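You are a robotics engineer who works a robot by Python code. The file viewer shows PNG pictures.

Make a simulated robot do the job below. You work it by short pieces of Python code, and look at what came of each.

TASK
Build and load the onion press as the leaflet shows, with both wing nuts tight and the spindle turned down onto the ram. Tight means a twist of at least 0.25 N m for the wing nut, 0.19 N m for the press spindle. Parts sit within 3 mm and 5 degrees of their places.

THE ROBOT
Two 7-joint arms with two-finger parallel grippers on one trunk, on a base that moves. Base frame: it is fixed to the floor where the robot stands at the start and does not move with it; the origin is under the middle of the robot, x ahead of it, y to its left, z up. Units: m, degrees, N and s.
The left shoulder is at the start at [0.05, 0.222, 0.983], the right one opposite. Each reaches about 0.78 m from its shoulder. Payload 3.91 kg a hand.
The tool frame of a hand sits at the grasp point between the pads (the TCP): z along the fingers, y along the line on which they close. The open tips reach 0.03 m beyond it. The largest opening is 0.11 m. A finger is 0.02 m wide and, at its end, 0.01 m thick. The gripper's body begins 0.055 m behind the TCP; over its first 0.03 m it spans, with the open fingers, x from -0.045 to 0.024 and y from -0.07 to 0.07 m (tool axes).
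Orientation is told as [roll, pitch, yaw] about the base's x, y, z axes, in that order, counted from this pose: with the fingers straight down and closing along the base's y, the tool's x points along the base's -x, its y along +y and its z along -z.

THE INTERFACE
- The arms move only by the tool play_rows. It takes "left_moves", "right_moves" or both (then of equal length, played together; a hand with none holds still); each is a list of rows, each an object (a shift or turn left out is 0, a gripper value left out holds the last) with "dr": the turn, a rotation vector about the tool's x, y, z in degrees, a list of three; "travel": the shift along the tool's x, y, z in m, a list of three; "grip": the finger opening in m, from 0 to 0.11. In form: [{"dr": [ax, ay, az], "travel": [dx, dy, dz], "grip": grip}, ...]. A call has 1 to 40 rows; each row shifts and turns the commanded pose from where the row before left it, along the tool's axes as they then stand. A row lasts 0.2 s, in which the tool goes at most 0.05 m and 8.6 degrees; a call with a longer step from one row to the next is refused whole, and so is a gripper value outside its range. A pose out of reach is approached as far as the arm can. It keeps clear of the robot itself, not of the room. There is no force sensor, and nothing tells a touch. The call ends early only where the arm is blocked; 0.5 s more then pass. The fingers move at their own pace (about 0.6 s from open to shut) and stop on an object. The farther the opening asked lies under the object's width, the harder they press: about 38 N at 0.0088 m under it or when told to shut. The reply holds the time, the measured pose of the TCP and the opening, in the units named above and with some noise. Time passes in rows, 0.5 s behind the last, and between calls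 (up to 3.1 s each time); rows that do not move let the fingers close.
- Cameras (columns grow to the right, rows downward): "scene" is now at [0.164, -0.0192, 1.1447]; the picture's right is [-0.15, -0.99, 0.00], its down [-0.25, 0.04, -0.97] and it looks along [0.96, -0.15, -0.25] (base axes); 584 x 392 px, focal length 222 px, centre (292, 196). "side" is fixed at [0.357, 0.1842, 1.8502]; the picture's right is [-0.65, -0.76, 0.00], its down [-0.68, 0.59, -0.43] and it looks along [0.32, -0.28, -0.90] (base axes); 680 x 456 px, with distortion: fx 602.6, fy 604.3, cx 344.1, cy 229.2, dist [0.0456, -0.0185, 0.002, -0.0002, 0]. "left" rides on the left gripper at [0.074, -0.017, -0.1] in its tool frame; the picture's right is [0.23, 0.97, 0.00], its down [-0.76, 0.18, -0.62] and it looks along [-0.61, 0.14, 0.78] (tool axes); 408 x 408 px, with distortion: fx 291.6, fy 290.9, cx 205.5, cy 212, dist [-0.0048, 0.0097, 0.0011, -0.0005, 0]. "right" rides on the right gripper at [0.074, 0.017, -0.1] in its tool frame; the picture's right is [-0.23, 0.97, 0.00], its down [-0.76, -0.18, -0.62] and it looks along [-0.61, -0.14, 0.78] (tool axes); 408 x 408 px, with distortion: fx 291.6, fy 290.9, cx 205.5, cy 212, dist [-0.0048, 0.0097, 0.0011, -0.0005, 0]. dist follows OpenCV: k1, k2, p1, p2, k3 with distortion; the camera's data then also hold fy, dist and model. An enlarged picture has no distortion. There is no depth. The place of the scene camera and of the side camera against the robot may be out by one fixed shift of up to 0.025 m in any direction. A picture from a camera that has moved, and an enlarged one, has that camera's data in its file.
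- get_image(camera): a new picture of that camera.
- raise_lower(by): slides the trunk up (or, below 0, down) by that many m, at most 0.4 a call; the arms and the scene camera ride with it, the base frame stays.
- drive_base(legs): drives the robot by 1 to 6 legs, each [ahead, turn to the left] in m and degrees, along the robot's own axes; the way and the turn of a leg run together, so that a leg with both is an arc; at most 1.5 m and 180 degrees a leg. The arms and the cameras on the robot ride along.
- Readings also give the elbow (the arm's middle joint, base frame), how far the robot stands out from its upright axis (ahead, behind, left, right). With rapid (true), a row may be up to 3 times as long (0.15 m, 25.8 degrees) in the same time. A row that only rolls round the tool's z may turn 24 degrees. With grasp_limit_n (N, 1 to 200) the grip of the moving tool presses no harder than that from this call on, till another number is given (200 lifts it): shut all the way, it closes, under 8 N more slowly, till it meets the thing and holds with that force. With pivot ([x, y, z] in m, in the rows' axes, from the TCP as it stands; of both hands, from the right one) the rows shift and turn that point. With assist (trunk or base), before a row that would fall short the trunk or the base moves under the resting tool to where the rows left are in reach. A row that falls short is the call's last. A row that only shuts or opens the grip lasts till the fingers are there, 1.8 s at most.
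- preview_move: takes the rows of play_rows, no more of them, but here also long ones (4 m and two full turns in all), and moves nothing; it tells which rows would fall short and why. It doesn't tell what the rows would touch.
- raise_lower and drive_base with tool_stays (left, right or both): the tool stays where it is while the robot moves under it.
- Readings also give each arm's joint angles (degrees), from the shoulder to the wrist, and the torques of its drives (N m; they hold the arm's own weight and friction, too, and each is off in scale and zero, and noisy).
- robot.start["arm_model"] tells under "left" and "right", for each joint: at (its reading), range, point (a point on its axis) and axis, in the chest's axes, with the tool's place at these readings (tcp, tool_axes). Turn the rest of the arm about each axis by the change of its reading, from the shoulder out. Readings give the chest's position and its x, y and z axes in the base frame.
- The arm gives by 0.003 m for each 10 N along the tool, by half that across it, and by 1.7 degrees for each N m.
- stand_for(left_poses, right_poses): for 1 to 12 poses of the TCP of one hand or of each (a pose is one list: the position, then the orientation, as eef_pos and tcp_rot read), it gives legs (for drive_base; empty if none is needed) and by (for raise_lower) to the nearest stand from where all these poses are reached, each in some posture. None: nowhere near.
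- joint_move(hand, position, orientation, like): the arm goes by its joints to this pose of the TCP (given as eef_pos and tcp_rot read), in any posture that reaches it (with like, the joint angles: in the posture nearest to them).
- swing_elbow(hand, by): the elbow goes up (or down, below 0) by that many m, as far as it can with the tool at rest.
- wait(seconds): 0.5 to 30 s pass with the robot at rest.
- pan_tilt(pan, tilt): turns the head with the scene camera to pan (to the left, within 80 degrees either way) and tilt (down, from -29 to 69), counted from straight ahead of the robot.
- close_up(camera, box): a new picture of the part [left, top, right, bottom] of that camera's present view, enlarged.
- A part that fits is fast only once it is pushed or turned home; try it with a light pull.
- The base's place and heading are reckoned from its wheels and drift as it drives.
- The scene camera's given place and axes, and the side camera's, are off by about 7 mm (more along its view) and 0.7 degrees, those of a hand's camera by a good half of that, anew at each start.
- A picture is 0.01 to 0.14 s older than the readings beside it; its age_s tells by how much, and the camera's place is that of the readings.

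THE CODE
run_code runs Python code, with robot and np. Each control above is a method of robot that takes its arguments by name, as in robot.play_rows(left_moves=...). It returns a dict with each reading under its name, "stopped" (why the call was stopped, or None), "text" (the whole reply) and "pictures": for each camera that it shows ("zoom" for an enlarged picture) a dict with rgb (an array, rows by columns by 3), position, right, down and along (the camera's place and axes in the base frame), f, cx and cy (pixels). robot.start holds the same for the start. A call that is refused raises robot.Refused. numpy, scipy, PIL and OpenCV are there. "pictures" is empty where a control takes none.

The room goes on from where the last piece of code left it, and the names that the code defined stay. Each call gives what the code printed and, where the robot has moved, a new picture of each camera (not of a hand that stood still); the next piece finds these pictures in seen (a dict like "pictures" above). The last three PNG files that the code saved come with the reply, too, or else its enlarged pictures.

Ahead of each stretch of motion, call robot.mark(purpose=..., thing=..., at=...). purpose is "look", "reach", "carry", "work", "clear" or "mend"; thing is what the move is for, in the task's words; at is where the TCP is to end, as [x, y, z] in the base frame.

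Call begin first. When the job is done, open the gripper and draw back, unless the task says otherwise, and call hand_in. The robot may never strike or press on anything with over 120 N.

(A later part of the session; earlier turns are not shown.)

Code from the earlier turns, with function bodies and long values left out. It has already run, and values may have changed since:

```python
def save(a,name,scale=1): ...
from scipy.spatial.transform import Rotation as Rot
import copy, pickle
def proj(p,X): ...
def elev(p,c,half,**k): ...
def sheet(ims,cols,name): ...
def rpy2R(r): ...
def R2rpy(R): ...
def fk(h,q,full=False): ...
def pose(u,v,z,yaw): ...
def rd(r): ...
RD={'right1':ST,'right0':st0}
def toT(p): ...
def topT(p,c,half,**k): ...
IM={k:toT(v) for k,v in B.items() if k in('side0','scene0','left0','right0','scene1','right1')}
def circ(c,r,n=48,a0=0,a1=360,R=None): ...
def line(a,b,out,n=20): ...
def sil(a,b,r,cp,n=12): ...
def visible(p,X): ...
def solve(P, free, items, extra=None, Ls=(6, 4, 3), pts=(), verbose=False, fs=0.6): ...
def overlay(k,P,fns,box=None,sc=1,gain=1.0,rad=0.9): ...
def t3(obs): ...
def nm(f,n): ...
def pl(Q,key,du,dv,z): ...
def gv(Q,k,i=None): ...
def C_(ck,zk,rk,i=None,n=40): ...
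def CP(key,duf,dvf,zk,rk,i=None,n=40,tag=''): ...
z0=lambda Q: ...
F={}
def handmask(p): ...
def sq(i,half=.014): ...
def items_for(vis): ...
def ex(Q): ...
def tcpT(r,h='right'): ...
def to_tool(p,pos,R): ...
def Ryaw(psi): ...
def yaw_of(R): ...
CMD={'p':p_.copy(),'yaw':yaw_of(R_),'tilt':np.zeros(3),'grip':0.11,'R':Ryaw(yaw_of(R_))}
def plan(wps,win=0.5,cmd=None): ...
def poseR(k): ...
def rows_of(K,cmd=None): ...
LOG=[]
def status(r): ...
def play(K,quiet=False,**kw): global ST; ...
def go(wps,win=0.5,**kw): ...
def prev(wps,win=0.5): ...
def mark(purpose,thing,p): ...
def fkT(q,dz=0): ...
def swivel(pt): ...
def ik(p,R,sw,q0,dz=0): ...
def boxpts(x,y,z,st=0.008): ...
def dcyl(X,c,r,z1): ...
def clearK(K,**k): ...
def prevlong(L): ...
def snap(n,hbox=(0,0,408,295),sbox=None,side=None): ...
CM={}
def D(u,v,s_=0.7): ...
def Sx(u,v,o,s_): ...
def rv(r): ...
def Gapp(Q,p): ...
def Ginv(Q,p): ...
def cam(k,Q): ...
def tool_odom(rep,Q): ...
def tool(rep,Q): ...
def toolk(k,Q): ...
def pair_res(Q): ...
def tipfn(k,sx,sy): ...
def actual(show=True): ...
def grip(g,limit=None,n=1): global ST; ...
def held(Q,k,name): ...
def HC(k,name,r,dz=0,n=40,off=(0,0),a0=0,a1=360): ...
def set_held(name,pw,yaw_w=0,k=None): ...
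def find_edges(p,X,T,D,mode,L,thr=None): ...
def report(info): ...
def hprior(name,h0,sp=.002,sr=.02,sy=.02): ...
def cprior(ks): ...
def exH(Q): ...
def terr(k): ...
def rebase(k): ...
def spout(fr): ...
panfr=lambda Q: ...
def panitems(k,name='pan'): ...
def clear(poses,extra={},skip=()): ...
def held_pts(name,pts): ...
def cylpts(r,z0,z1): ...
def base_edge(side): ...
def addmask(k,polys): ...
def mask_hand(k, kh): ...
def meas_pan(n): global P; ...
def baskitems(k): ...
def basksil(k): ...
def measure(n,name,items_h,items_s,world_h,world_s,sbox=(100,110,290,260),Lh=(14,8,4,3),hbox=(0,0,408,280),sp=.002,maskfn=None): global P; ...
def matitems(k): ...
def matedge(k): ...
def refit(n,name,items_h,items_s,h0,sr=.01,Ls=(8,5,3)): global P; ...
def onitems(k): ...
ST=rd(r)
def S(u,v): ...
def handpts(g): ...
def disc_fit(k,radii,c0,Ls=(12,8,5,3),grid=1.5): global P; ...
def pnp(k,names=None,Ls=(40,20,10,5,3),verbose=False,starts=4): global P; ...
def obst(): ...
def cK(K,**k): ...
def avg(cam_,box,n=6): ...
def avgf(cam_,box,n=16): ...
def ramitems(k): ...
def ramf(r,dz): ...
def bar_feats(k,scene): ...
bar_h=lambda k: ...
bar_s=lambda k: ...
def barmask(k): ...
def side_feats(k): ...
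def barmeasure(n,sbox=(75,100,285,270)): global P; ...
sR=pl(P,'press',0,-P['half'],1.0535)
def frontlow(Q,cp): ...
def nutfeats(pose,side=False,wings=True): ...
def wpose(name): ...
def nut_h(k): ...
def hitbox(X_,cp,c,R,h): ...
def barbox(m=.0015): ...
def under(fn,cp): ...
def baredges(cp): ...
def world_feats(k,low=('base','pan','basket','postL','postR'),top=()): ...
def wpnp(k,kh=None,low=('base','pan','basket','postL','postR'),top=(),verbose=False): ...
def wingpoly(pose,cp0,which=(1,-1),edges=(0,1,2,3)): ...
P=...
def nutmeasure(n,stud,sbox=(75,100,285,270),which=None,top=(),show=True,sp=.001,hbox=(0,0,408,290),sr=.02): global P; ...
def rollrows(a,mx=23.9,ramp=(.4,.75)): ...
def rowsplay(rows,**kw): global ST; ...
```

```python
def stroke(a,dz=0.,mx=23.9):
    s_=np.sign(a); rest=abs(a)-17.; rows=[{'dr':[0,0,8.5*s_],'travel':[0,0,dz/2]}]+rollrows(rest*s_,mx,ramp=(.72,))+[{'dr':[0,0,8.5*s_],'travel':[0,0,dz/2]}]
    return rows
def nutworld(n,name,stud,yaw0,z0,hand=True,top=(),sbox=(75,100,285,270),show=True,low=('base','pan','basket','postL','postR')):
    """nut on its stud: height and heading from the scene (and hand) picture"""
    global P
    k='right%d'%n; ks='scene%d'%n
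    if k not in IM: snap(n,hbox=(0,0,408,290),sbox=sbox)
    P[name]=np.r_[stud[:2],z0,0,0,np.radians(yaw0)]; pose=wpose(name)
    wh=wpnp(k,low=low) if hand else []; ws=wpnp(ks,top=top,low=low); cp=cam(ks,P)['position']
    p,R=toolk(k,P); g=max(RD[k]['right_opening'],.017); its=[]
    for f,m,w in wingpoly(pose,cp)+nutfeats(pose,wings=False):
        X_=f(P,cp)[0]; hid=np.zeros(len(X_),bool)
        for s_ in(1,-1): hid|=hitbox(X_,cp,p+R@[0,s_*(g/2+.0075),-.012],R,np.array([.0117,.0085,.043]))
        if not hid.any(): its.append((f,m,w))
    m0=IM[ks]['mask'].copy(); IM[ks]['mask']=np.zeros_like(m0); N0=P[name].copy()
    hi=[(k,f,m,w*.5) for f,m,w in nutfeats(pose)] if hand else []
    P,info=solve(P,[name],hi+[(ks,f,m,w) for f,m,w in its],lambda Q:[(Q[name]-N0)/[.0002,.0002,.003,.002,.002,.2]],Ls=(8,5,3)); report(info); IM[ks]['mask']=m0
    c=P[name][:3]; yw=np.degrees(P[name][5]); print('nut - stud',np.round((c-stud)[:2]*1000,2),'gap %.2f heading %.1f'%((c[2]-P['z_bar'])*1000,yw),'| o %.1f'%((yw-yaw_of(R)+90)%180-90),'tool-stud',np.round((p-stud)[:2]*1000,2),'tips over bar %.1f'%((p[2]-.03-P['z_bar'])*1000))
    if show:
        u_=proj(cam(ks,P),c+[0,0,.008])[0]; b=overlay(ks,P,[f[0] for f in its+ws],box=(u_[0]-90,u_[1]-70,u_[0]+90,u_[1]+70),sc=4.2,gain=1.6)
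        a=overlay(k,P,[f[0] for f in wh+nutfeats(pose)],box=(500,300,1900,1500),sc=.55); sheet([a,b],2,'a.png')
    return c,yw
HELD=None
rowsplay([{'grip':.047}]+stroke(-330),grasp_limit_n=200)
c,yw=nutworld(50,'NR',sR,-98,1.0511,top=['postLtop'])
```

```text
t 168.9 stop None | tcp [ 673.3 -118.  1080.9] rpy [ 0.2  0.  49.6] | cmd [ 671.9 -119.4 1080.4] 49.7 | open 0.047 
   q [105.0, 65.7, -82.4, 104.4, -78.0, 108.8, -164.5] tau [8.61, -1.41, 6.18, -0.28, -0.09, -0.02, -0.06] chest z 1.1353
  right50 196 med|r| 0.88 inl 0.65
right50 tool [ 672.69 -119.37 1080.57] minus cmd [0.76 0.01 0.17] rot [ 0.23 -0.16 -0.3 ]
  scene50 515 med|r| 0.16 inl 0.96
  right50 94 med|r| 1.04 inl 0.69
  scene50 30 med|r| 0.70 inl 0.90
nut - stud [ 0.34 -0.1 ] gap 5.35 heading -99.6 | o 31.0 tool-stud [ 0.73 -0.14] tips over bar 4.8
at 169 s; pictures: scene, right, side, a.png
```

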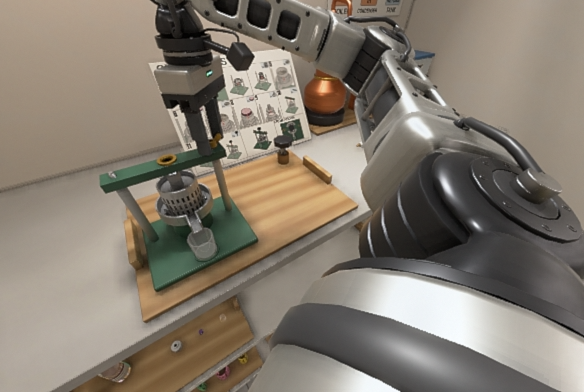

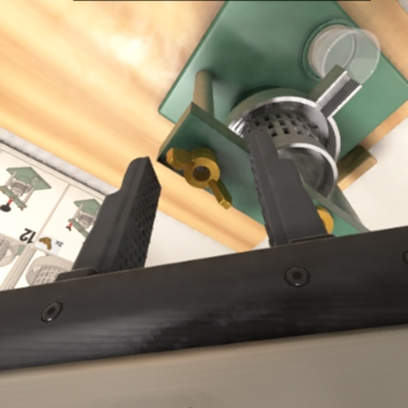

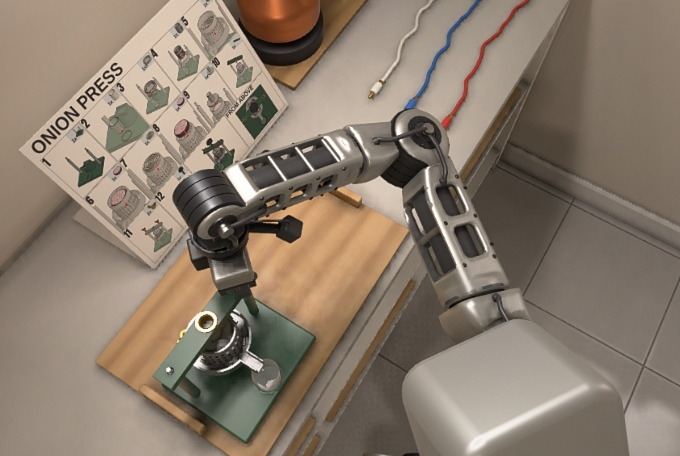

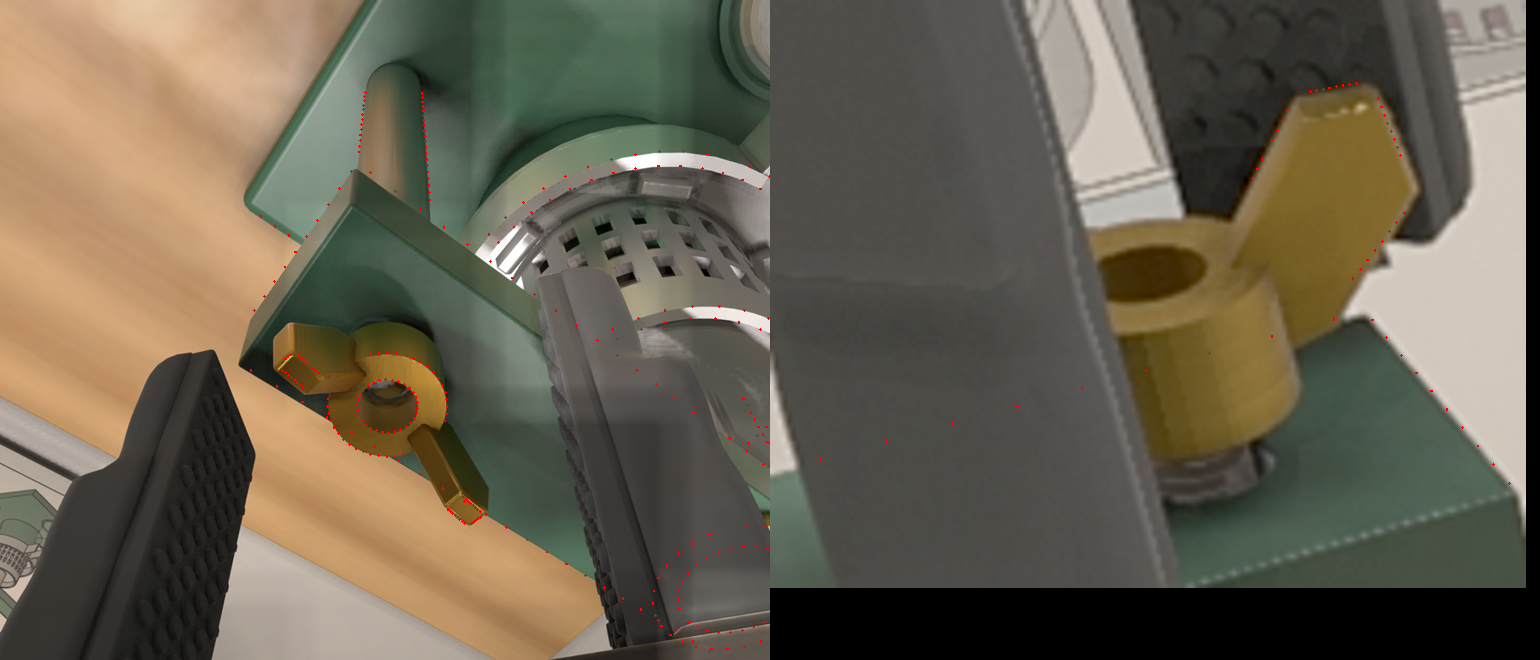

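```python
NL=[(0,6.41),(325,5.35)]; turned=325
def cyc(a,back,dz,n,name,stud,yw,gap,top,pitch=1.25,op=.047):
    global turned
    rowsplay([{'grip':0.0}]+stroke(a,dz)); turned+=a
    rowsplay([{'grip':op}]+stroke(-back))
    c,yw=nutworld(n,name,stud,yw-a,P['z_bar']+(gap-a/360*pitch)/1000,top=top); NL.append((turned,(c[2]-P['z_bar'])*1000)); return yw,NL[-1][1]
yw,gap=cyc(330,240,.0007,51,'NR',sR,yw,5.35,['postLtop'])
yw,gap=cyc(240,330,.0006,52,'NR',sR,yw,gap,['postLtop'])
print(NL)
```

```text
t 172.9 stop None | tcp [ 672.3 -118.1 1080.1] rpy [-0.1  0.2 79.2] | cmd [ 671.9 -119.4 1079.7] -280.3 | open 0.0148 
   q [119.4, 65.3, -99.8, 104.3, -74.0, 103.5, 164.5] tau [9.18, -4.47, 6.28, -0.82, 0.43, -0.34, 0.03] chest z 1.1314
t 176.1 stop None | tcp [ 672.8 -118.2 1079.5] rpy [  0.2  -0.1 -40.5] | cmd [ 671.9 -119.4 1079.7] -40.3 | open 0.0467 
   q [108.7, 65.8, -86.6, 104.5, -77.2, 107.6, -74.6] tau [8.55, -1.83, 6.17, -0.71, -0.08, 0.06, -0.04] chest z 1.1321
  right51 139 med|r| 1.18 inl 0.61
right51 tool [ 672.47 -119.6  1080.96] minus cmd [ 0.55 -0.22  1.26] rot [ 0.03  0.03 -0.39]
  scene51 507 med|r| 0.15 inl 0.96
  right51 101 med|r| 0.52 inl 0.92
  scene51 107 med|r| 0.23 inl 0.95
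nut - stud [ 0.73 -0.19] gap 3.58 heading -434.9 | o -34.3 tool-stud [ 0.52 -0.36] tips over bar 5.2
t 179.3 stop None | tcp [ 672.8 -117.9 1079.7] rpy [ 0.   0.3 79.7] | cmd [ 671.9 -119.4 1079.1] -280.3 | open 0.0148 
   q [118.6, 65.4, -99.1, 104.2, -74.3, 103.6, 164.3] tau [9.07, -3.67, 6.02, -1.31, 0.0, 0.06, 0.03] chest z 1.1317
t 183.3 stop None | tcp [ 672.6 -117.9 1079.8] rpy [ 0.1  0.  49.7] | cmd [ 671.9 -119.4 1079.1] 49.7 | open 0.0469 
   q [106.7, 65.5, -83.8, 104.0, -77.4, 108.8, -164.8] tau [8.55, -2.61, 6.04, -1.12, -0.06, 0.08, -0.06] chest z 1.131
  right52 194 med|r| 1.26 inl 0.56
right52 tool [ 673.2  -118.69 1079.13] minus cmd [1.28 0.68 0.03] rot [ 0.24 -0.2  -0.06]
  scene52 512 med|r| 0.16 inl 0.96
  right52 50 med|r| 1.48 inl 0.52
  scene52 30 med|r| 0.37 inl 0.77
nut - stud [ 0.26 -0.13] gap 3.08 heading -674.1 | o -3.7 tool-stud [1.25 0.54] tips over bar 3.4
[(0, 6.41), (325, 5.35), (655, np.float64(3.5820430592805597)), (895, np.float64(3.0820262004789267))]
at 183 s; pictures: scene, side, a.png
```

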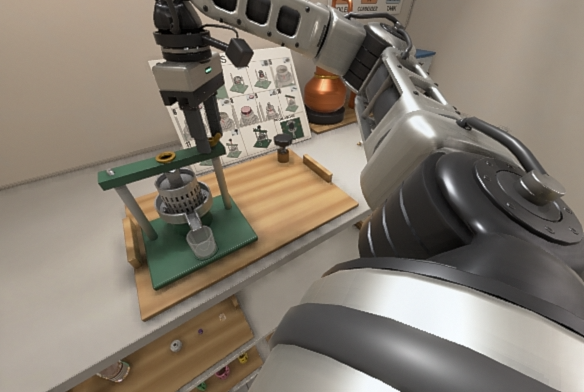

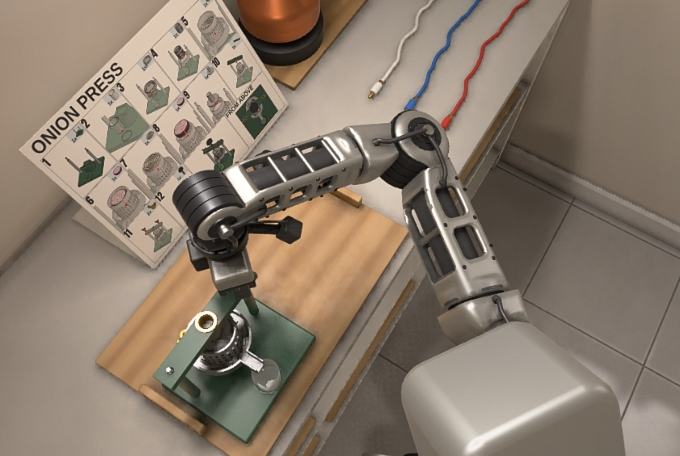

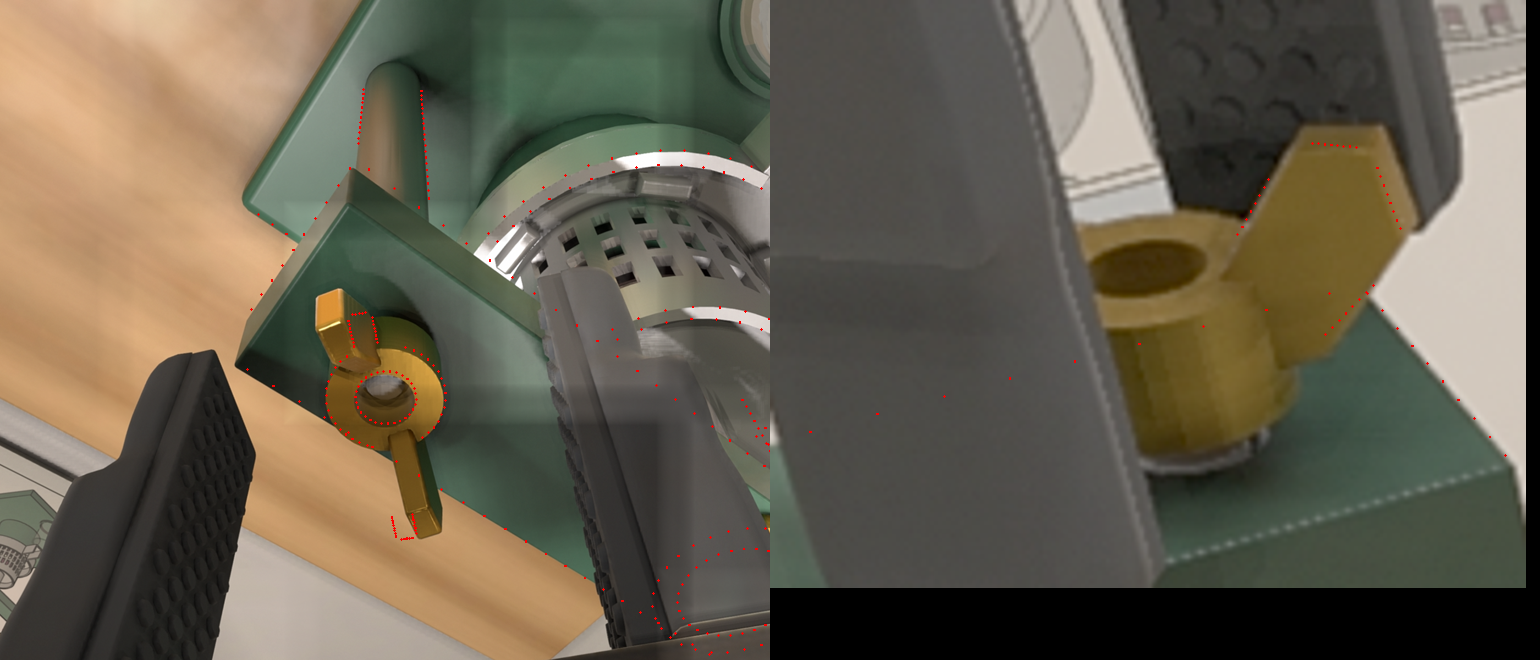

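```python
def pnp2(k,its,yaws=(0,.6,-.6,1.2,-1.2)):
    global P
    Q=dict(P); Q['c_'+k]=np.zeros(6); dc=CM[k]['p']-toolk(k,Q)[0]; best=None; p0=toolk(k,Q)[0]; cp=cam(k,Q)['position']
    pr=lambda Q:[Q['c_'+k][:3]/.002,Q['c_'+k][3:]/[.004,.004,.015]]
    for y in yaws:
        for d in(dc,dc*0):
            r_=np.array([0,0,np.radians(y)]); Q=dict(P); Q['c_'+k]=np.r_[d+np.cross(r_,cp-p0),r_]
            Q,info=solve(Q,['c_'+k],[(k,f,m,w) for f,m,w in its],pr,Ls=(20,10,5,3)); r=np.concatenate(info['r']); sc_=(abs(r)<1.2).sum()
            if best is None or sc_>best[0]: best=(sc_,Q,info)
        if best[0]>.88*len(np.concatenate(best[2]['r'])) and y==0: break
    P=best[1]; report(best[2]); print('   c',np.round(P['c_'+k][:3]*1000,2),np.degrees(P['c_'+k][3:]).round(2)); terr(k); return best[2]
for k in('right48','right49','right50','right51','right52'):
    mask_hand(k,k); m0=IM[k]['mask'].copy(); addmask(k,[proj(cam(k,P),np.array([sR+[x,y,z] for x in(-.02,.02) for y in(-.02,.02) for z in(.002,.02)]))])
    its=world_feats(k); info=pnp2(k,its); IM[k]['mask']=m0
for m,r in zip(info['M'],info['r']): print('   ',m[1].nm,len(r),'inl %.2f'%np.mean(abs(r)<1.5),'med %.2f'%np.median(r))
save(overlay(k,P,[f[0] for f in its],sc=.6),'a.png')
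for n in(45,46,48,49,50,51,52): print(n,np.round(P['c_scene%d'%n][:3]*1000,2),np.degrees(P['c_scene%d'%n][3:]).round(3),np.round(cam('scene%d'%n,P)['position']*1000,2))
```

```text
right48 130 med|r| 0.22 inl 0.98
   c [ 2.01  0.12 -0.71] [-0.17  0.24  0.55]
right48 tool [ 672.01 -118.96 1083.38] minus cmd [0.09 0.42 2.98] rot [0.09 0.   0.9 ]
  right49 159 med|r| 0.27 inl 0.99
   c [1.57 0.69 0.21] [0.2  0.07 1.02]
right49 tool [ 672.02 -119.38 1082.65] minus cmd [ 0.1  -0.    2.25] rot [-0.16 -0.02  1.41]
  right50 198 med|r| 0.33 inl 0.95
   c [0.92 2.03 0.13] [ 0.09 -0.04 -1.17]
right50 tool [ 672.05 -119.4  1081.16] minus cmd [ 0.13 -0.02  0.76] rot [ 0.15 -0.06 -0.74]
  right51 113 med|r| 0.33 inl 0.99
   c [ 3.79  0.74 -0.22] [-0.09  0.1  -1.01]
right51 tool [ 672.02 -119.53 1080.73] minus cmd [ 0.1  -0.15  1.02] rot [ 0.04 -0.19 -0.82]
  right52 196 med|r| 0.32 inl 0.94
   c [-0.08  3.62 -0.77] [ 0.07 -0.08 -1.26]
right52 tool [ 672.19 -118.77 1080.  ] minus cmd [0.27 0.6  0.89] rot [ 0.11 -0.07 -0.75]
    baseF 19 inl 1.00 med -0.11
    baseB 3 inl 1.00 med 0.46
    baseL 22 inl 0.86 med 0.89
    pan:r_pan0 26 inl 0.88 med 0.07
    pan:r_pan1 26 inl 0.92 med 0.70
    basket:r_bask0 12 inl 1.00 med -0.38
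    basket:r_bask1 12 inl 1.00 med 0.02
    postLsil 16 inl 0.88 med 0.21
    postRsil 32 inl 1.00 med 0.04
    bar top side 5 inl 1.00 med 0.70
    bar low side 13 inl 0.85 med 1.18
    bar low end 10 inl 1.00 med -0.17
45 [-8.12 -6.99 14.4 ] [-0.244  0.239  0.281] [ 292.75  -39.06 1252.  ]
46 [-8.16 -7.18 14.44] [-0.24   0.242  0.277] [ 292.89  -38.99 1252.04]
48 [-8.03 -6.97 14.38] [-0.239  0.243  0.279] [ 292.74  -38.7  1252.18]
49 [-8.11 -6.99 14.46] [-0.239  0.242  0.278] [ 292.6   -38.91 1252.36]
50 [-8.05 -7.13 14.48] [-0.235  0.243  0.277] [ 292.75  -39.07 1254.08]
51 [-8.1  -6.95 14.45] [-0.242  0.244  0.28 ] [ 292.77  -39.02 1251.65]
52 [-7.95 -6.88 14.35] [-0.247  0.246  0.281] [ 292.82  -38.92 1248.75]
at 183 s; pictures: a.png
```

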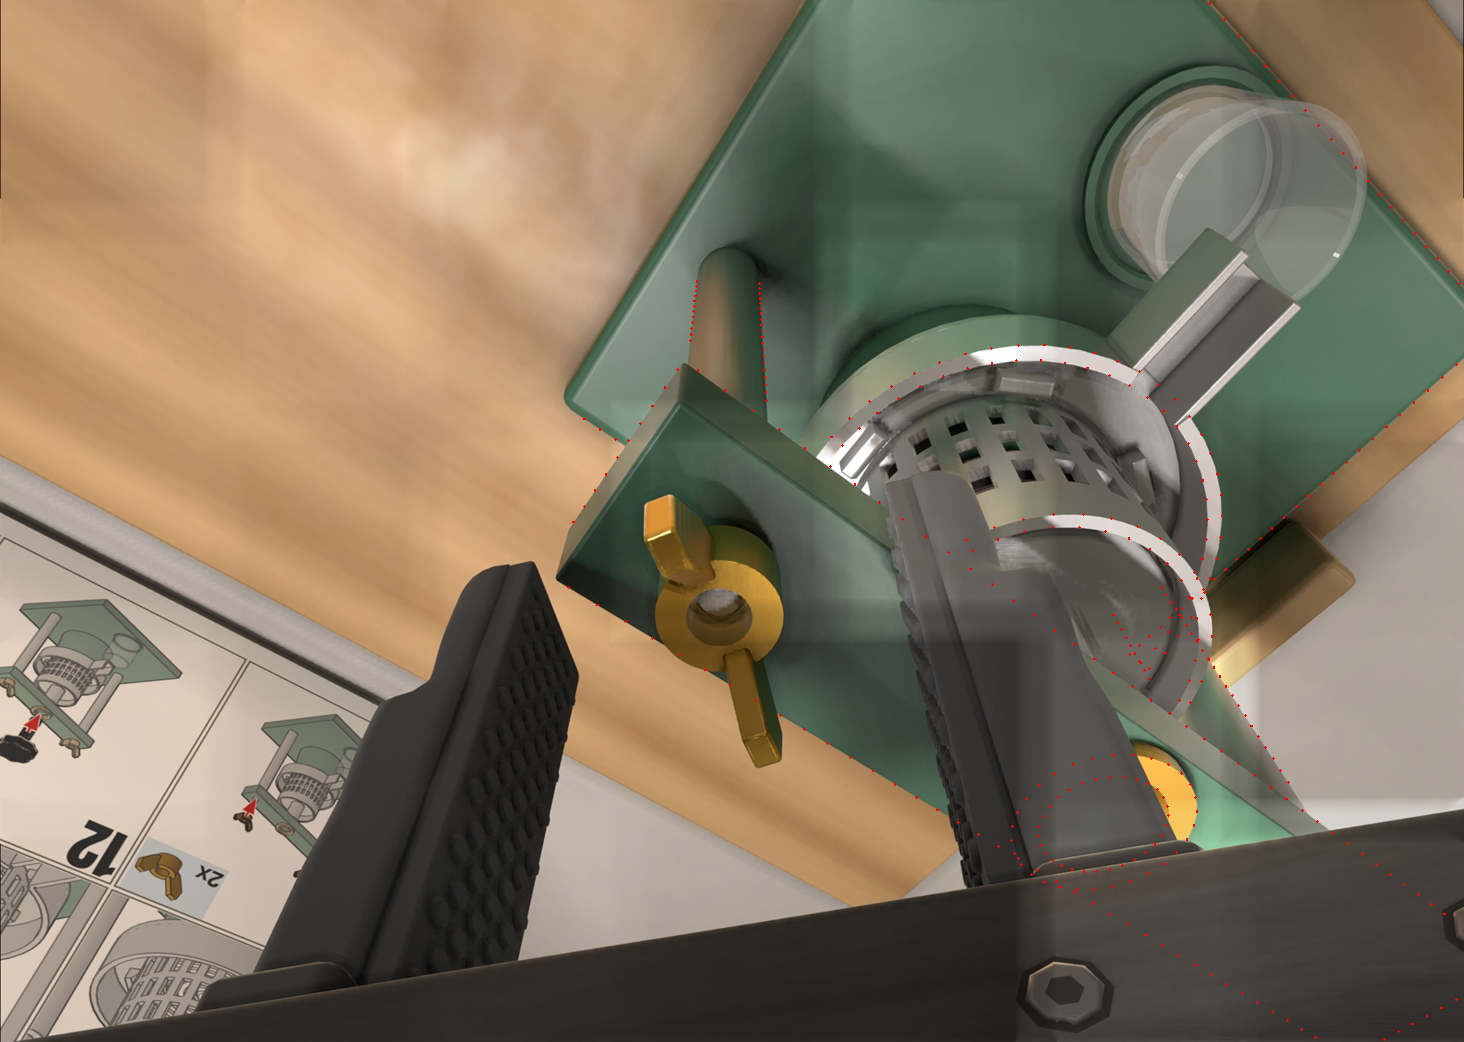

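```python
def wpnp(k,kh=None,low=('base','pan','basket','postL','postR'),top=(),verbose=False,extra=()):
    kh=kh or 'right'+''.join(ch for ch in k if ch.isdigit()); mask_hand(k,kh); m0=IM[k]['mask'].copy()
    if HELD is not None: addmask(k,[proj(cam(k,P),toolk(kh,P)[0]+HELD@toolk(kh,P)[1].T)])
    addmask(k,[proj(cam(k,P),np.array([s_+[.021*np.cos(a)*f_,.021*np.sin(a)*f_,z] for a in np.linspace(0,6.28,12) for z,f_ in((-.008,.45),(.004,1),(.02,1))])) for s_ in NUTS if visible(cam(k,P),s_[None]).all()]+[proj(cam(k,P),e) for e in extra])
    F['_w']=world_feats(k,low,top)
    if k.startswith('right'): pnp2(k,F['_w'])
    else: pnp(k,['_w'],verbose=verbose)
    IM[k]['mask']=m0; return list(F['_w'])
NUTS=[sR]
def nutworld(n,name,stud,yaw0,z0,hand=True,top=(),sbox=(75,100,285,270),show=True,low=('base','pan','basket','postL','postR'),dys=(0,-7,7)):
    global P
    k='right%d'%n; ks='scene%d'%n
    if k not in IM: snap(n,hbox=(0,0,408,290),sbox=sbox)
    P[name]=np.r_[stud[:2],z0,0,0,np.radians(yaw0)]; pose=wpose(name)
    wh=wpnp(k,low=low) if hand else []; ws=wpnp(ks,top=top,low=low); cp=cam(ks,P)['position']
    p,R=toolk(k,P); g=max(RD[k]['right_opening'],.017); m0=IM[ks]['mask'].copy(); IM[ks]['mask']=np.zeros_like(m0); best=None
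    for dy in dys:
        P[name]=np.r_[stud[:2],z0,0,0,np.radians(yaw0+dy)]; N0=P[name].copy(); its=[]
        for f,m,w in wingpoly(pose,cp)+nutfeats(pose,wings=False):
            X_=f(P,cp)[0]; hid=np.zeros(len(X_),bool)
            for s_ in(1,-1): hid|=hitbox(X_,cp,p+R@[0,s_*(g/2+.0075),-.012],R,np.array([.0117,.0085,.043]))
            if (~hid).sum()>=(len(X_) if len(X_)<10 else 8): its.append((nm(lambda Q,c_,f=f,kp=~hid:tuple(a[kp] for a in f(Q,c_)),f.nm),m,w))
        hi=[(k,f,m,w*.5) for f,m,w in nutfeats(pose)] if hand else []
        Q,info=solve(P,[name],hi+[(ks,f,m,w) for f,m,w in its],lambda Q:[(Q[name]-N0)/[.0002,.0002,.003,.002,.002,.2]],Ls=(12,8,5,3)); sc_=(abs(np.concatenate(info['r']))<1).sum()
        if best is None or sc_>best[0]: best=(sc_,Q,info,its)
    _,P,info,its=best; report(info); IM[ks]['mask']=m0
    c=P[name][:3]; yw=np.degrees(P[name][5]); print('nut - stud',np.round((c-stud)[:2]*1000,2),'gap %.2f heading %.1f'%((c[2]-P['z_bar'])*1000,yw),'| o %.1f'%((yw-yaw_of(R)+90)%180-90),'tool-stud',np.round((p-stud)[:2]*1000,2),'tips over bar %.1f'%((p[2]-.03-P['z_bar'])*1000))
    if show:
        u_=proj(cam(ks,P),c+[0,0,.008])[0]; b=overlay(ks,P,[f[0] for f in its+ws],box=(u_[0]-90,u_[1]-70,u_[0]+90,u_[1]+70),sc=4.2,gain=1.6)
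        a=overlay(k,P,[f[0] for f in wh+nutfeats(pose)],box=(500,300,1900,1500),sc=.55); sheet([a,b],2,'a.png')
    return c,yw
NL=[]
for n,t_,y_,g_ in((47,0,-136,6.4),(48,150,-286,5.9),(49,325,-459,5.3),(50,325,-459.6,5.3),(51,655,-794,4.1),(52,895,-1027,3.3)):
    c,yw=nutworld(n,'NR',sR,y_,P['z_bar']+g_/1000,top=['postLtop'],show=n==52); NL.append((yw,(c[2]-P['z_bar'])*1000))
NL=np.array(NL); print(NL,np.polyfit(NL[:,0],NL[:,1],1)*[360,1])
```

```text
right47 264 med|r| 0.37 inl 0.95
   c [1.13 1.27 0.37] [ 0.11 -0.04 -0.08]
right47 tool [ 672.09 -119.34 1083.78] minus cmd [0.16 0.03 3.37] rot [ 0.05 -0.02 -0.01]
  scene47 512 med|r| 0.15 inl 0.95
  right47 71 med|r| 0.77 inl 0.80
  scene47 32 med|r| 0.41 inl 0.88
nut - stud [0.07 0.01] gap 6.42 heading -136.0 | o -0.7 tool-stud [ 0.13 -0.11] tips over bar 8.0
  right48 133 med|r| 0.21 inl 0.98
   c [ 2.01  0.13 -0.7 ] [-0.17  0.24  0.55]
right48 tool [ 672.02 -118.96 1083.39] minus cmd [0.09 0.42 2.98] rot [0.09 0.   0.91]
  scene48 512 med|r| 0.15 inl 0.96
  right48 67 med|r| 0.71 inl 0.70
  scene48 48 med|r| 0.26 inl 0.96
nut - stud [ 0.05 -0.01] gap 5.65 heading -283.8 | o 0.6 tool-stud [0.06 0.28] tips over bar 7.6
  right49 165 med|r| 0.25 inl 0.99
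   c [1.64 0.68 0.18] [0.2  0.08 1.03]
right49 tool [ 672.06 -119.37 1082.62] minus cmd [0.14 0.01 2.21] rot [-0.15 -0.03  1.42]
  scene49 512 med|r| 0.15 inl 0.96
  right49 58 med|r| 0.44 inl 0.86
  scene49 32 med|r| 0.12 inl 0.97
nut - stud [ 0.11 -0.02] gap 5.22 heading -456.0 | o 2.9 tool-stud [ 0.11 -0.13] tips over bar 6.9
  right50 198 med|r| 0.33 inl 0.95
   c [0.92 2.03 0.13] [ 0.09 -0.04 -1.17]
right50 tool [ 672.05 -119.4  1081.16] minus cmd [ 0.13 -0.02  0.76] rot [ 0.15 -0.06 -0.74]
  scene50 511 med|r| 0.16 inl 0.96
  right50 93 med|r| 0.61 inl 0.85
  scene50 56 med|r| 0.11 inl 0.79
nut - stud [0.18 0.1 ] gap 5.07 heading -458.5 | o 32.5 tool-stud [ 0.09 -0.17] tips over bar 5.4
  right51 119 med|r| 0.29 inl 0.99
   c [ 3.79  0.74 -0.22] [-0.09  0.1  -1.01]
right51 tool [ 672.03 -119.53 1080.73] minus cmd [ 0.11 -0.15  1.02] rot [ 0.04 -0.19 -0.82]
  scene51 505 med|r| 0.15 inl 0.96
  right51 101 med|r| 0.40 inl 0.93
  scene51 106 med|r| 0.25 inl 0.96
nut - stud [0.23 0.  ] gap 3.81 heading -795.2 | o -34.1 tool-stud [ 0.07 -0.3 ] tips over bar 5.0
  right52 193 med|r| 0.34 inl 0.94
   c [-0.08  3.63 -0.77] [ 0.07 -0.07 -1.26]
right52 tool [ 672.19 -118.77 1079.99] minus cmd [0.27 0.61 0.89] rot [ 0.12 -0.07 -0.75]
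  scene52 508 med|r| 0.15 inl 0.96
  right52 100 med|r| 0.56 inl 0.85
  scene52 58 med|r| 0.29 inl 0.95
nut - stud [0.2  0.09] gap 3.11 heading -1022.6 | o 8.4 tool-stud [0.24 0.46] tips over bar 4.2
[[ -135.9643     6.4218]
 [ -283.7853     5.6546]
 [ -455.9633     5.2229]
 [ -458.5027     5.0732]
 [ -795.2215     3.8096]
 [-1022.6261     3.1136]] [1.3292 6.8223]
at 183 s; pictures: a.png
```

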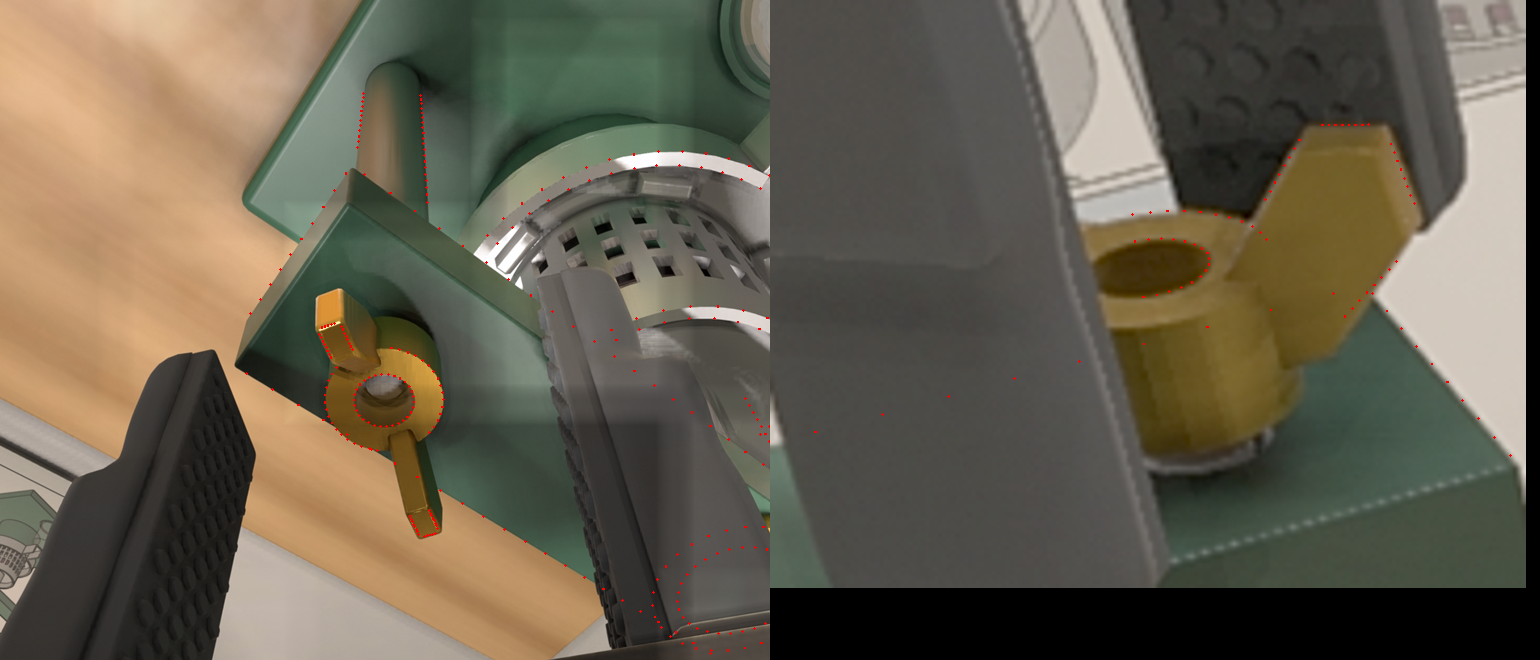

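```python
NL=[tuple(x) for x in NL]
def cyc(a,back,dz,n,name,stud,yw,gap,top,pitch=1.25,op=.047,kick=0):
    rowsplay([{'grip':0.0}]+stroke(a,dz))
    rowsplay([{'grip':op}]+stroke(-back))
    c,yw=nutworld(n,name,stud,yw-a-kick,P['z_bar']+(gap-(a+kick)/360*pitch)/1000,top=top); NL.append((yw,(c[2]-P['z_bar'])*1000)); return yw,NL[-1][1]
yw,gap=cyc(330,330,.0008,53,'NR',sR,yw,3.1,['postLtop'])
```

```text
t 187.3 stop None | tcp [ 673.4 -117.4 1078.9] rpy [-0.2  0.  79.7] | cmd [ 671.9 -119.4 1078.3] -280.3 | open 0.0159 
   q [118.7, 65.6, -99.6, 104.6, -74.4, 103.0, 164.2] tau [9.92, -3.18, 6.93, -1.81, -0.05, 0.06, 0.03] chest z 1.133
t 191.3 stop None | tcp [ 672.4 -117.4 1079.9] rpy [ 0.2  0.1 49.7] | cmd [ 671.9 -119.4 1078.3] 49.7 | open 0.0469 
   q [105.9, 65.6, -83.3, 104.3, -77.8, 108.7, -164.6] tau [9.23, -2.29, 5.94, -0.95, -0.01, 0.07, 0.03] chest z 1.1326
  right53 189 med|r| 0.31 inl 0.95
   c [ 0.41  2.06 -1.28] [-0.01  0.05 -0.29]
right53 tool [ 672.02 -119.38 1079.31] minus cmd [ 0.09 -0.01  1.01] rot [0.09 0.   0.09]
  scene53 511 med|r| 0.15 inl 0.96
  right53 99 med|r| 0.58 inl 0.86
  scene53 57 med|r| 0.15 inl 0.96
nut - stud [0.2  0.08] gap 1.94 heading -1352.9 | o 37.3 tool-stud [ 0.06 -0.15] tips over bar 3.6
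at 191 s; pictures: scene, side, a.png
```

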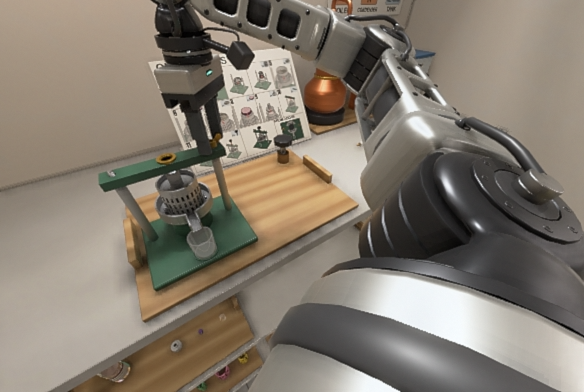

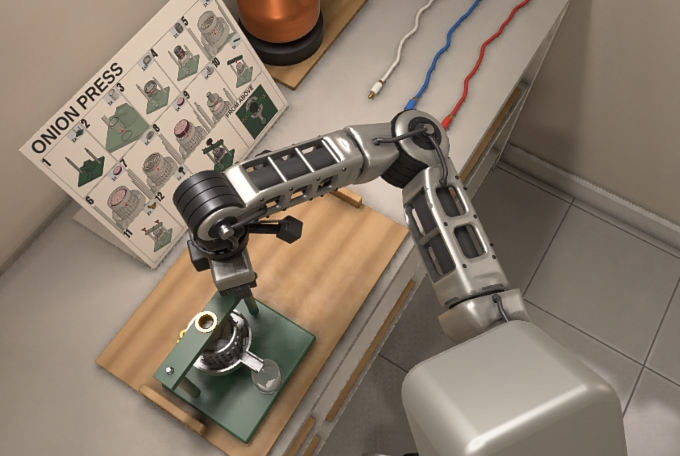

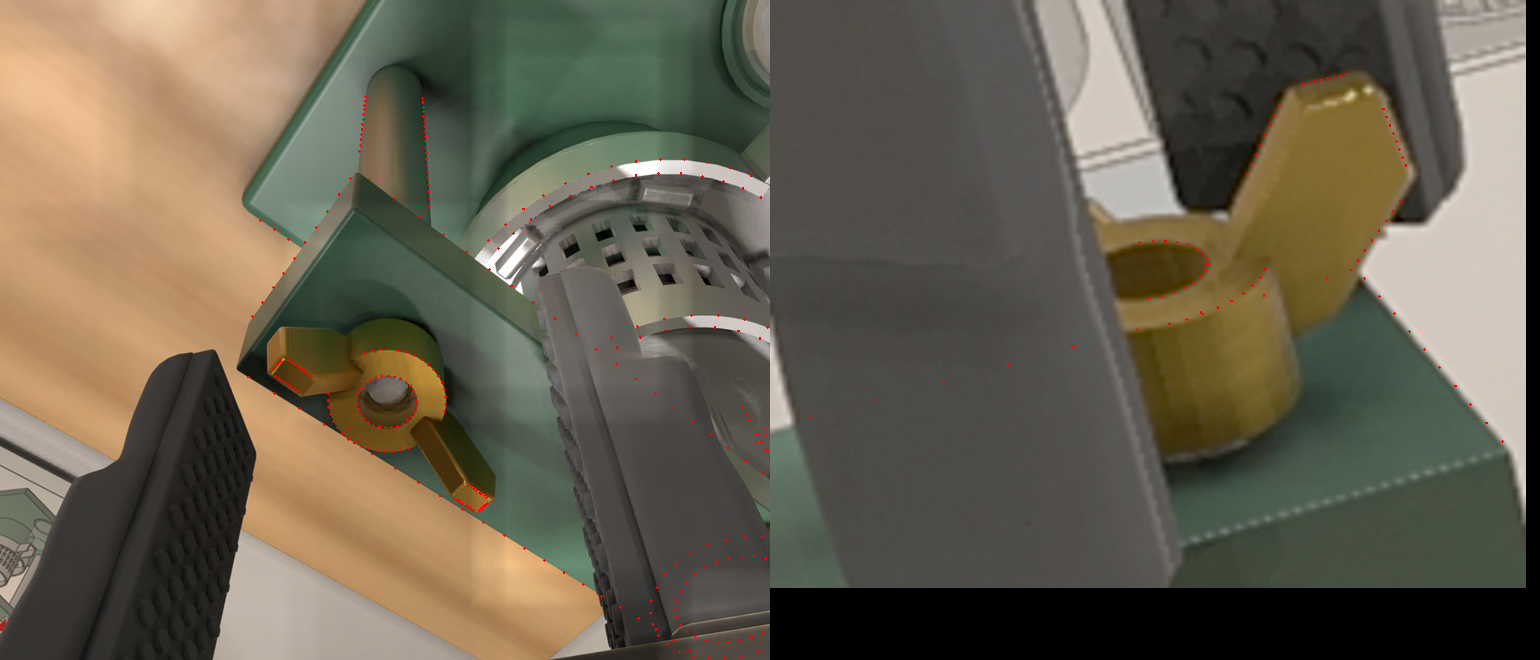

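```python
rowsplay([{'grip':0.0}]+stroke(330,.001))
c,yw=nutworld(54,'NR',sR,yw-342,P['z_bar']+.00075,top=['postLtop']); NL.append((yw,(c[2]-P['z_bar'])*1000))
```

```text
t 195.6 stop None | tcp [ 673.  -118.1 1077.1] rpy [ 0.   0.1 79.4] | cmd [ 671.9 -119.4 1077.3] -280.3 | open 0.0147 
   q [118.2, 65.6, -99.3, 104.6, -74.5, 103.2, 164.3] tau [9.09, -2.93, 6.07, -1.0, -0.04, -0.02, 0.0] chest z 1.1348
  right54 173 med|r| 0.29 inl 0.98
   c [ 1.    0.42 -0.75] [ 0.19 -0.03  0.19]
right54 tool [ 672.17 -119.36 1078.53] minus cmd [0.25 0.02 1.22] rot [ 0.07 -0.02  0.37]
  scene54 517 med|r| 0.15 inl 0.95
  right54 31 med|r| 0.39 inl 0.97
  scene54 32 med|r| 0.21 inl 0.97
nut - stud [0.13 0.02] gap 0.85 heading -1696.2 | o 23.7 tool-stud [ 0.21 -0.13] tips over bar 2.8
at 196 s; pictures: scene, right, side, a.png
```

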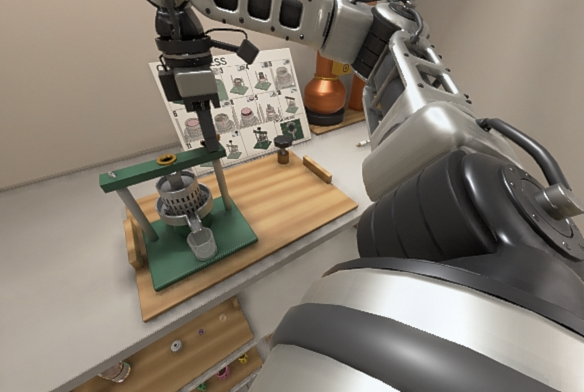

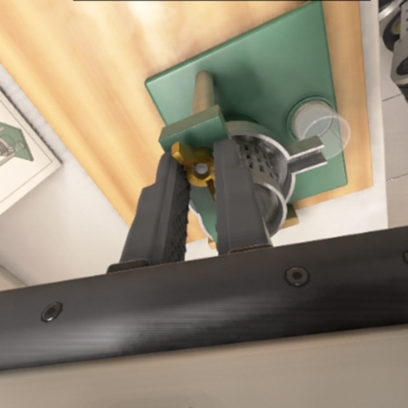

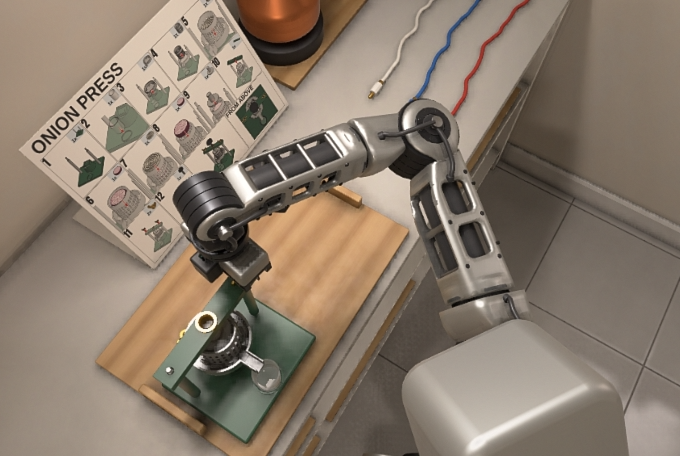

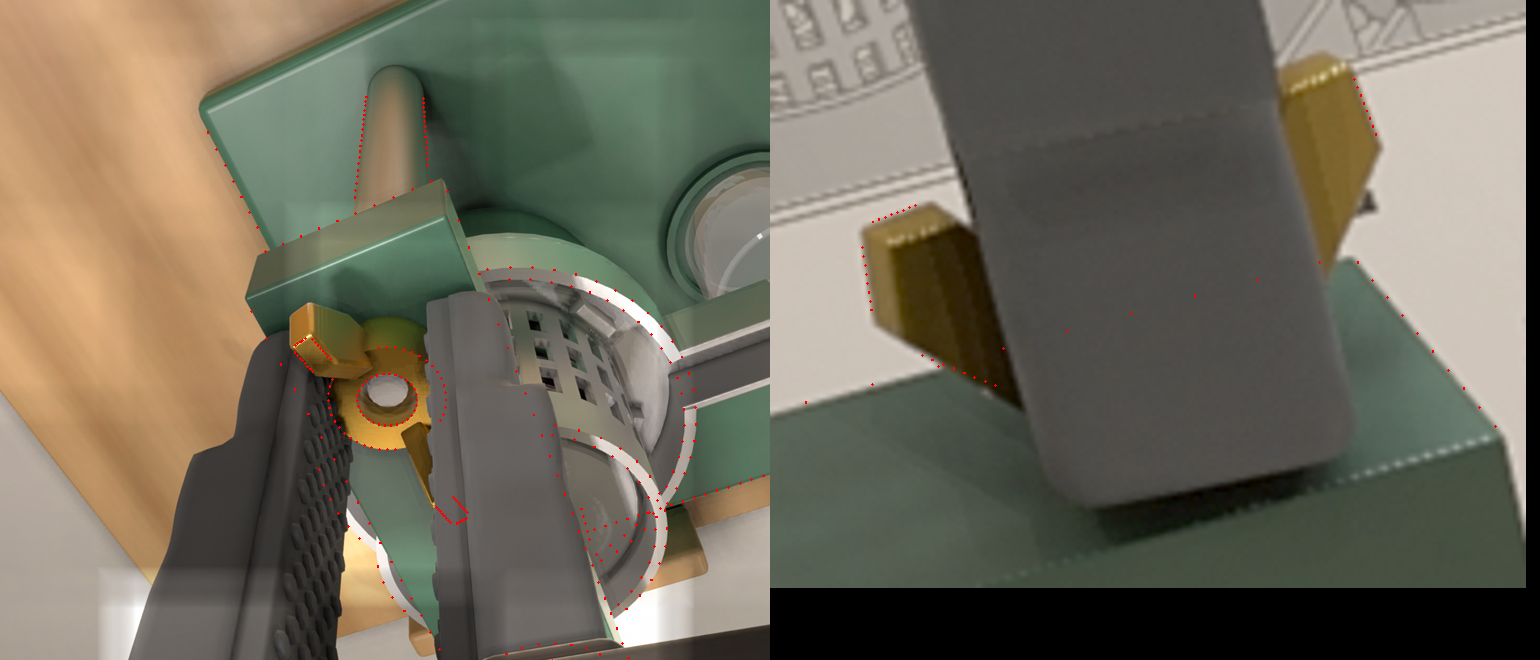

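```python
def tau7(n=1):
    return ST['right_joint torques'][6]
rowsplay([{'grip':.047}]+stroke(-224))
rowsplay([{'grip':0.0}]+stroke(140,.0006),grasp_limit_n=25)
c,yw=nutworld(55,'NR',sR,yw-140,P['z_bar']+.0003,top=['postLtop']); NL.append((yw,(c[2]-P['z_bar'])*1000))
```

```text
t 199.3 stop None | tcp [ 671.8 -118.8 1078.2] rpy [  0.2  -0.1 -56.5] | cmd [ 671.9 -119.4 1077.3] -56.3 | open 0.0467 
   q [110.8, 65.9, -89.5, 104.6, -76.7, 106.4, -58.8] tau [8.77, -2.49, 6.03, -0.79, -0.06, 0.03, 0.02] chest z 1.1309
t 202.7 stop None | tcp [ 672.1 -116.9 1077.2] rpy [  0.1  -0.3 163.5] | cmd [ 671.9 -119.4 1076.7] -196.3 | open 0.0151 
   q [113.6, 65.9, -93.9, 104.5, -75.7, 104.6, 80.7] tau [8.33, -3.62, 5.78, -0.98, -0.3, -0.43, 0.03] chest z 1.1356
  right55 253 med|r| 0.34 inl 0.97
   c [ 1.38  0.21 -1.79] [0.2  0.39 0.6 ]
right55 tool [ 672.1  -119.13 1077.09] minus cmd [0.18 0.24 0.38] rot [-0.03 -0.53  0.84]
  scene55 504 med|r| 0.16 inl 0.96
  right55 54 med|r| 0.86 inl 0.91
  scene55 73 med|r| 0.23 inl 0.88
nut - stud [0.14 0.06] gap 0.19 heading -1836.9 | o -21.4 tool-stud [0.15 0.1 ] tips over bar 1.3
at 203 s; pictures: scene, right, side, a.png
```

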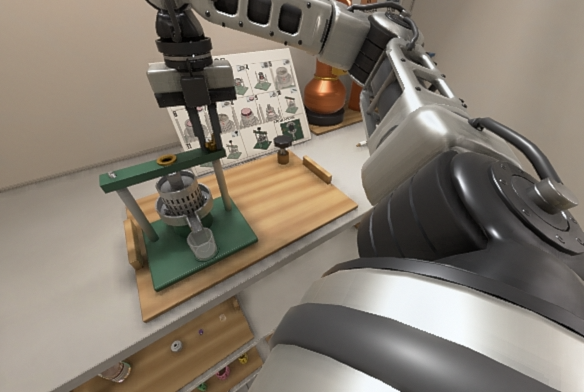

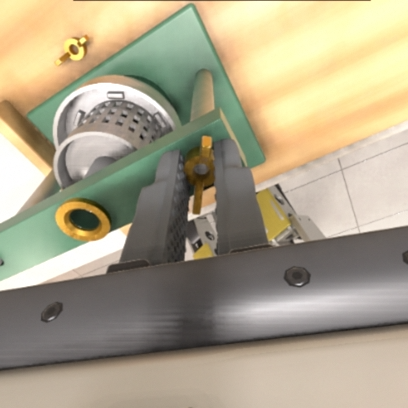

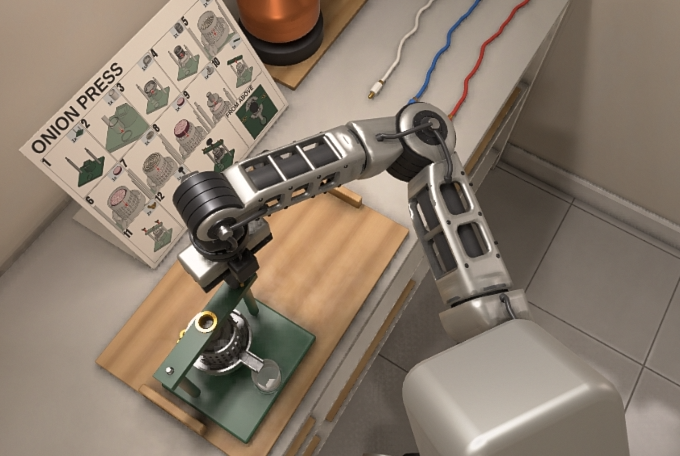

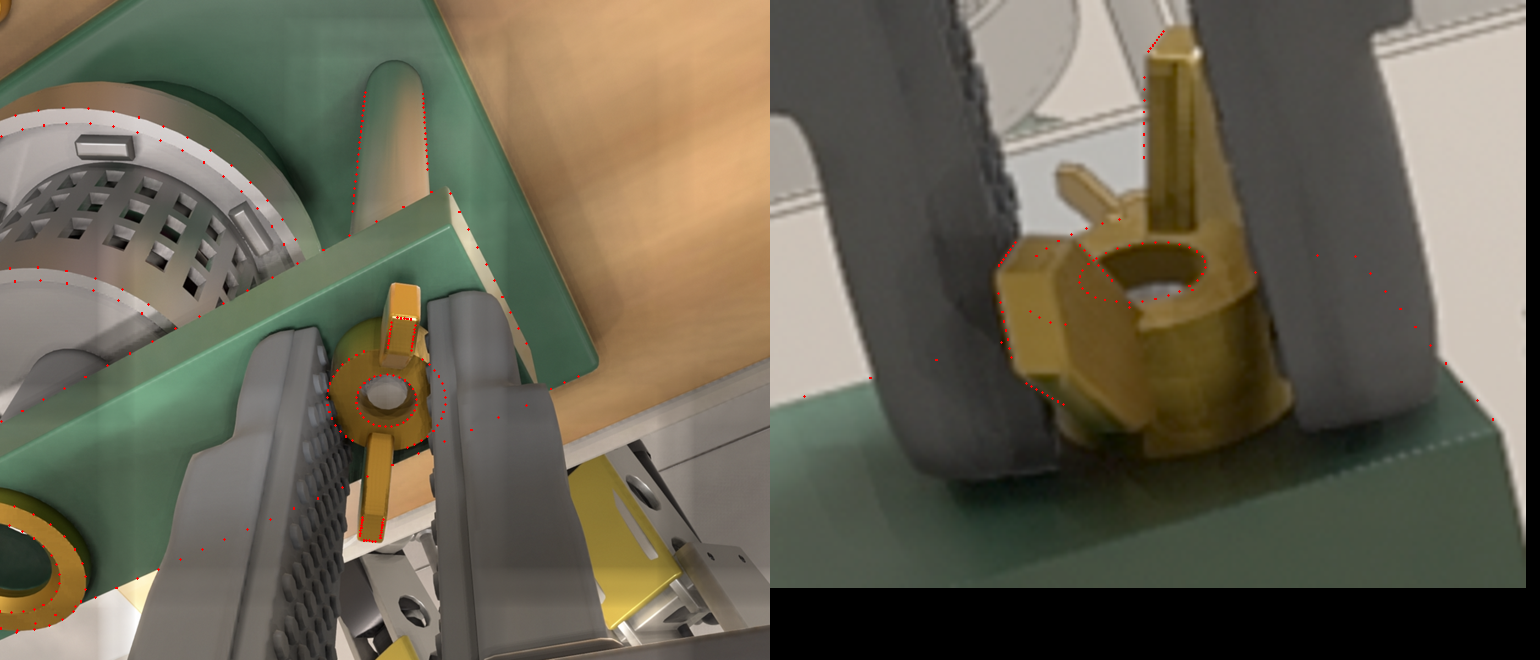

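```python
TQ=[]
for a in(40,22,22):
    rowsplay(rollrows(a,mx=16,ramp=(.7,))); TQ.append((CMD['yaw'],ST['right_joint angles'][6],tau7()))
    if abs(tau7())>.17: break
print(TQ)
c,yw=nutworld(56,'NR',sR,yw+(CMD['yaw']+196.3),P['z_bar']+.0001,top=['postLtop'],dys=(0,8,16,24)); NL.append((yw,(c[2]-P['z_bar'])*1000))
```

```text
t 203.9 stop None | tcp [ 672.  -116.7 1077.1] rpy [  0.1   0.1 123.5] | cmd [ 671.9 -119.4 1076.7] -236.3 | open 0.0151 
   q [116.2, 65.7, -96.9, 104.6, -75.2, 103.8, 120.6] tau [8.76, -2.55, 5.94, -1.86, -0.46, 0.12, 0.02] chest z 1.1325
t 204.7 stop None | tcp [ 672.  -116.7 1077. ] rpy [  0.2   0.  101.5] | cmd [ 671.9 -119.4 1076.7] -258.3 | open 0.0151 
   q [116.3, 65.7, -97.0, 104.6, -75.1, 103.8, 142.5] tau [9.13, -3.22, 6.03, -1.1, -0.08, 0.07, 0.05] chest z 1.1325
t 206.0 stop None | tcp [ 672.1 -116.7 1077. ] rpy [ 0.2  0.  79.5] | cmd [ 671.9 -119.4 1076.7] -280.3 | open 0.0151 
   q [118.5, 65.6, -99.7, 104.6, -74.4, 103.0, 164.3] tau [11.01, -3.63, 7.86, -1.89, -0.16, 0.23, -0.06] chest z 1.1341
[(-236.28625575390205, 120.6, 0.02), (-258.2862557539021, 142.5, 0.05), (-280.2862557539021, 164.3, -0.06)]
  right56 166 med|r| 0.29 inl 0.98
   c [ 0.29  1.69 -1.3 ] [ 0.16  0.06 -0.09]
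right56 tool [ 672.24 -118.93 1076.85] minus cmd [0.31 0.44 0.15] rot [ 0.06 -0.    0.08]
  scene56 515 med|r| 0.15 inl 0.96
  right56 64 med|r| 0.46 inl 0.75
  scene56 40 med|r| 0.27 inl 1.00
nut - stud [0.11 0.04] gap 0.01 heading -1921.6 | o -21.4 tool-stud [0.28 0.3 ] tips over bar 1.1
at 206 s; pictures: scene, right, side, a.png
```

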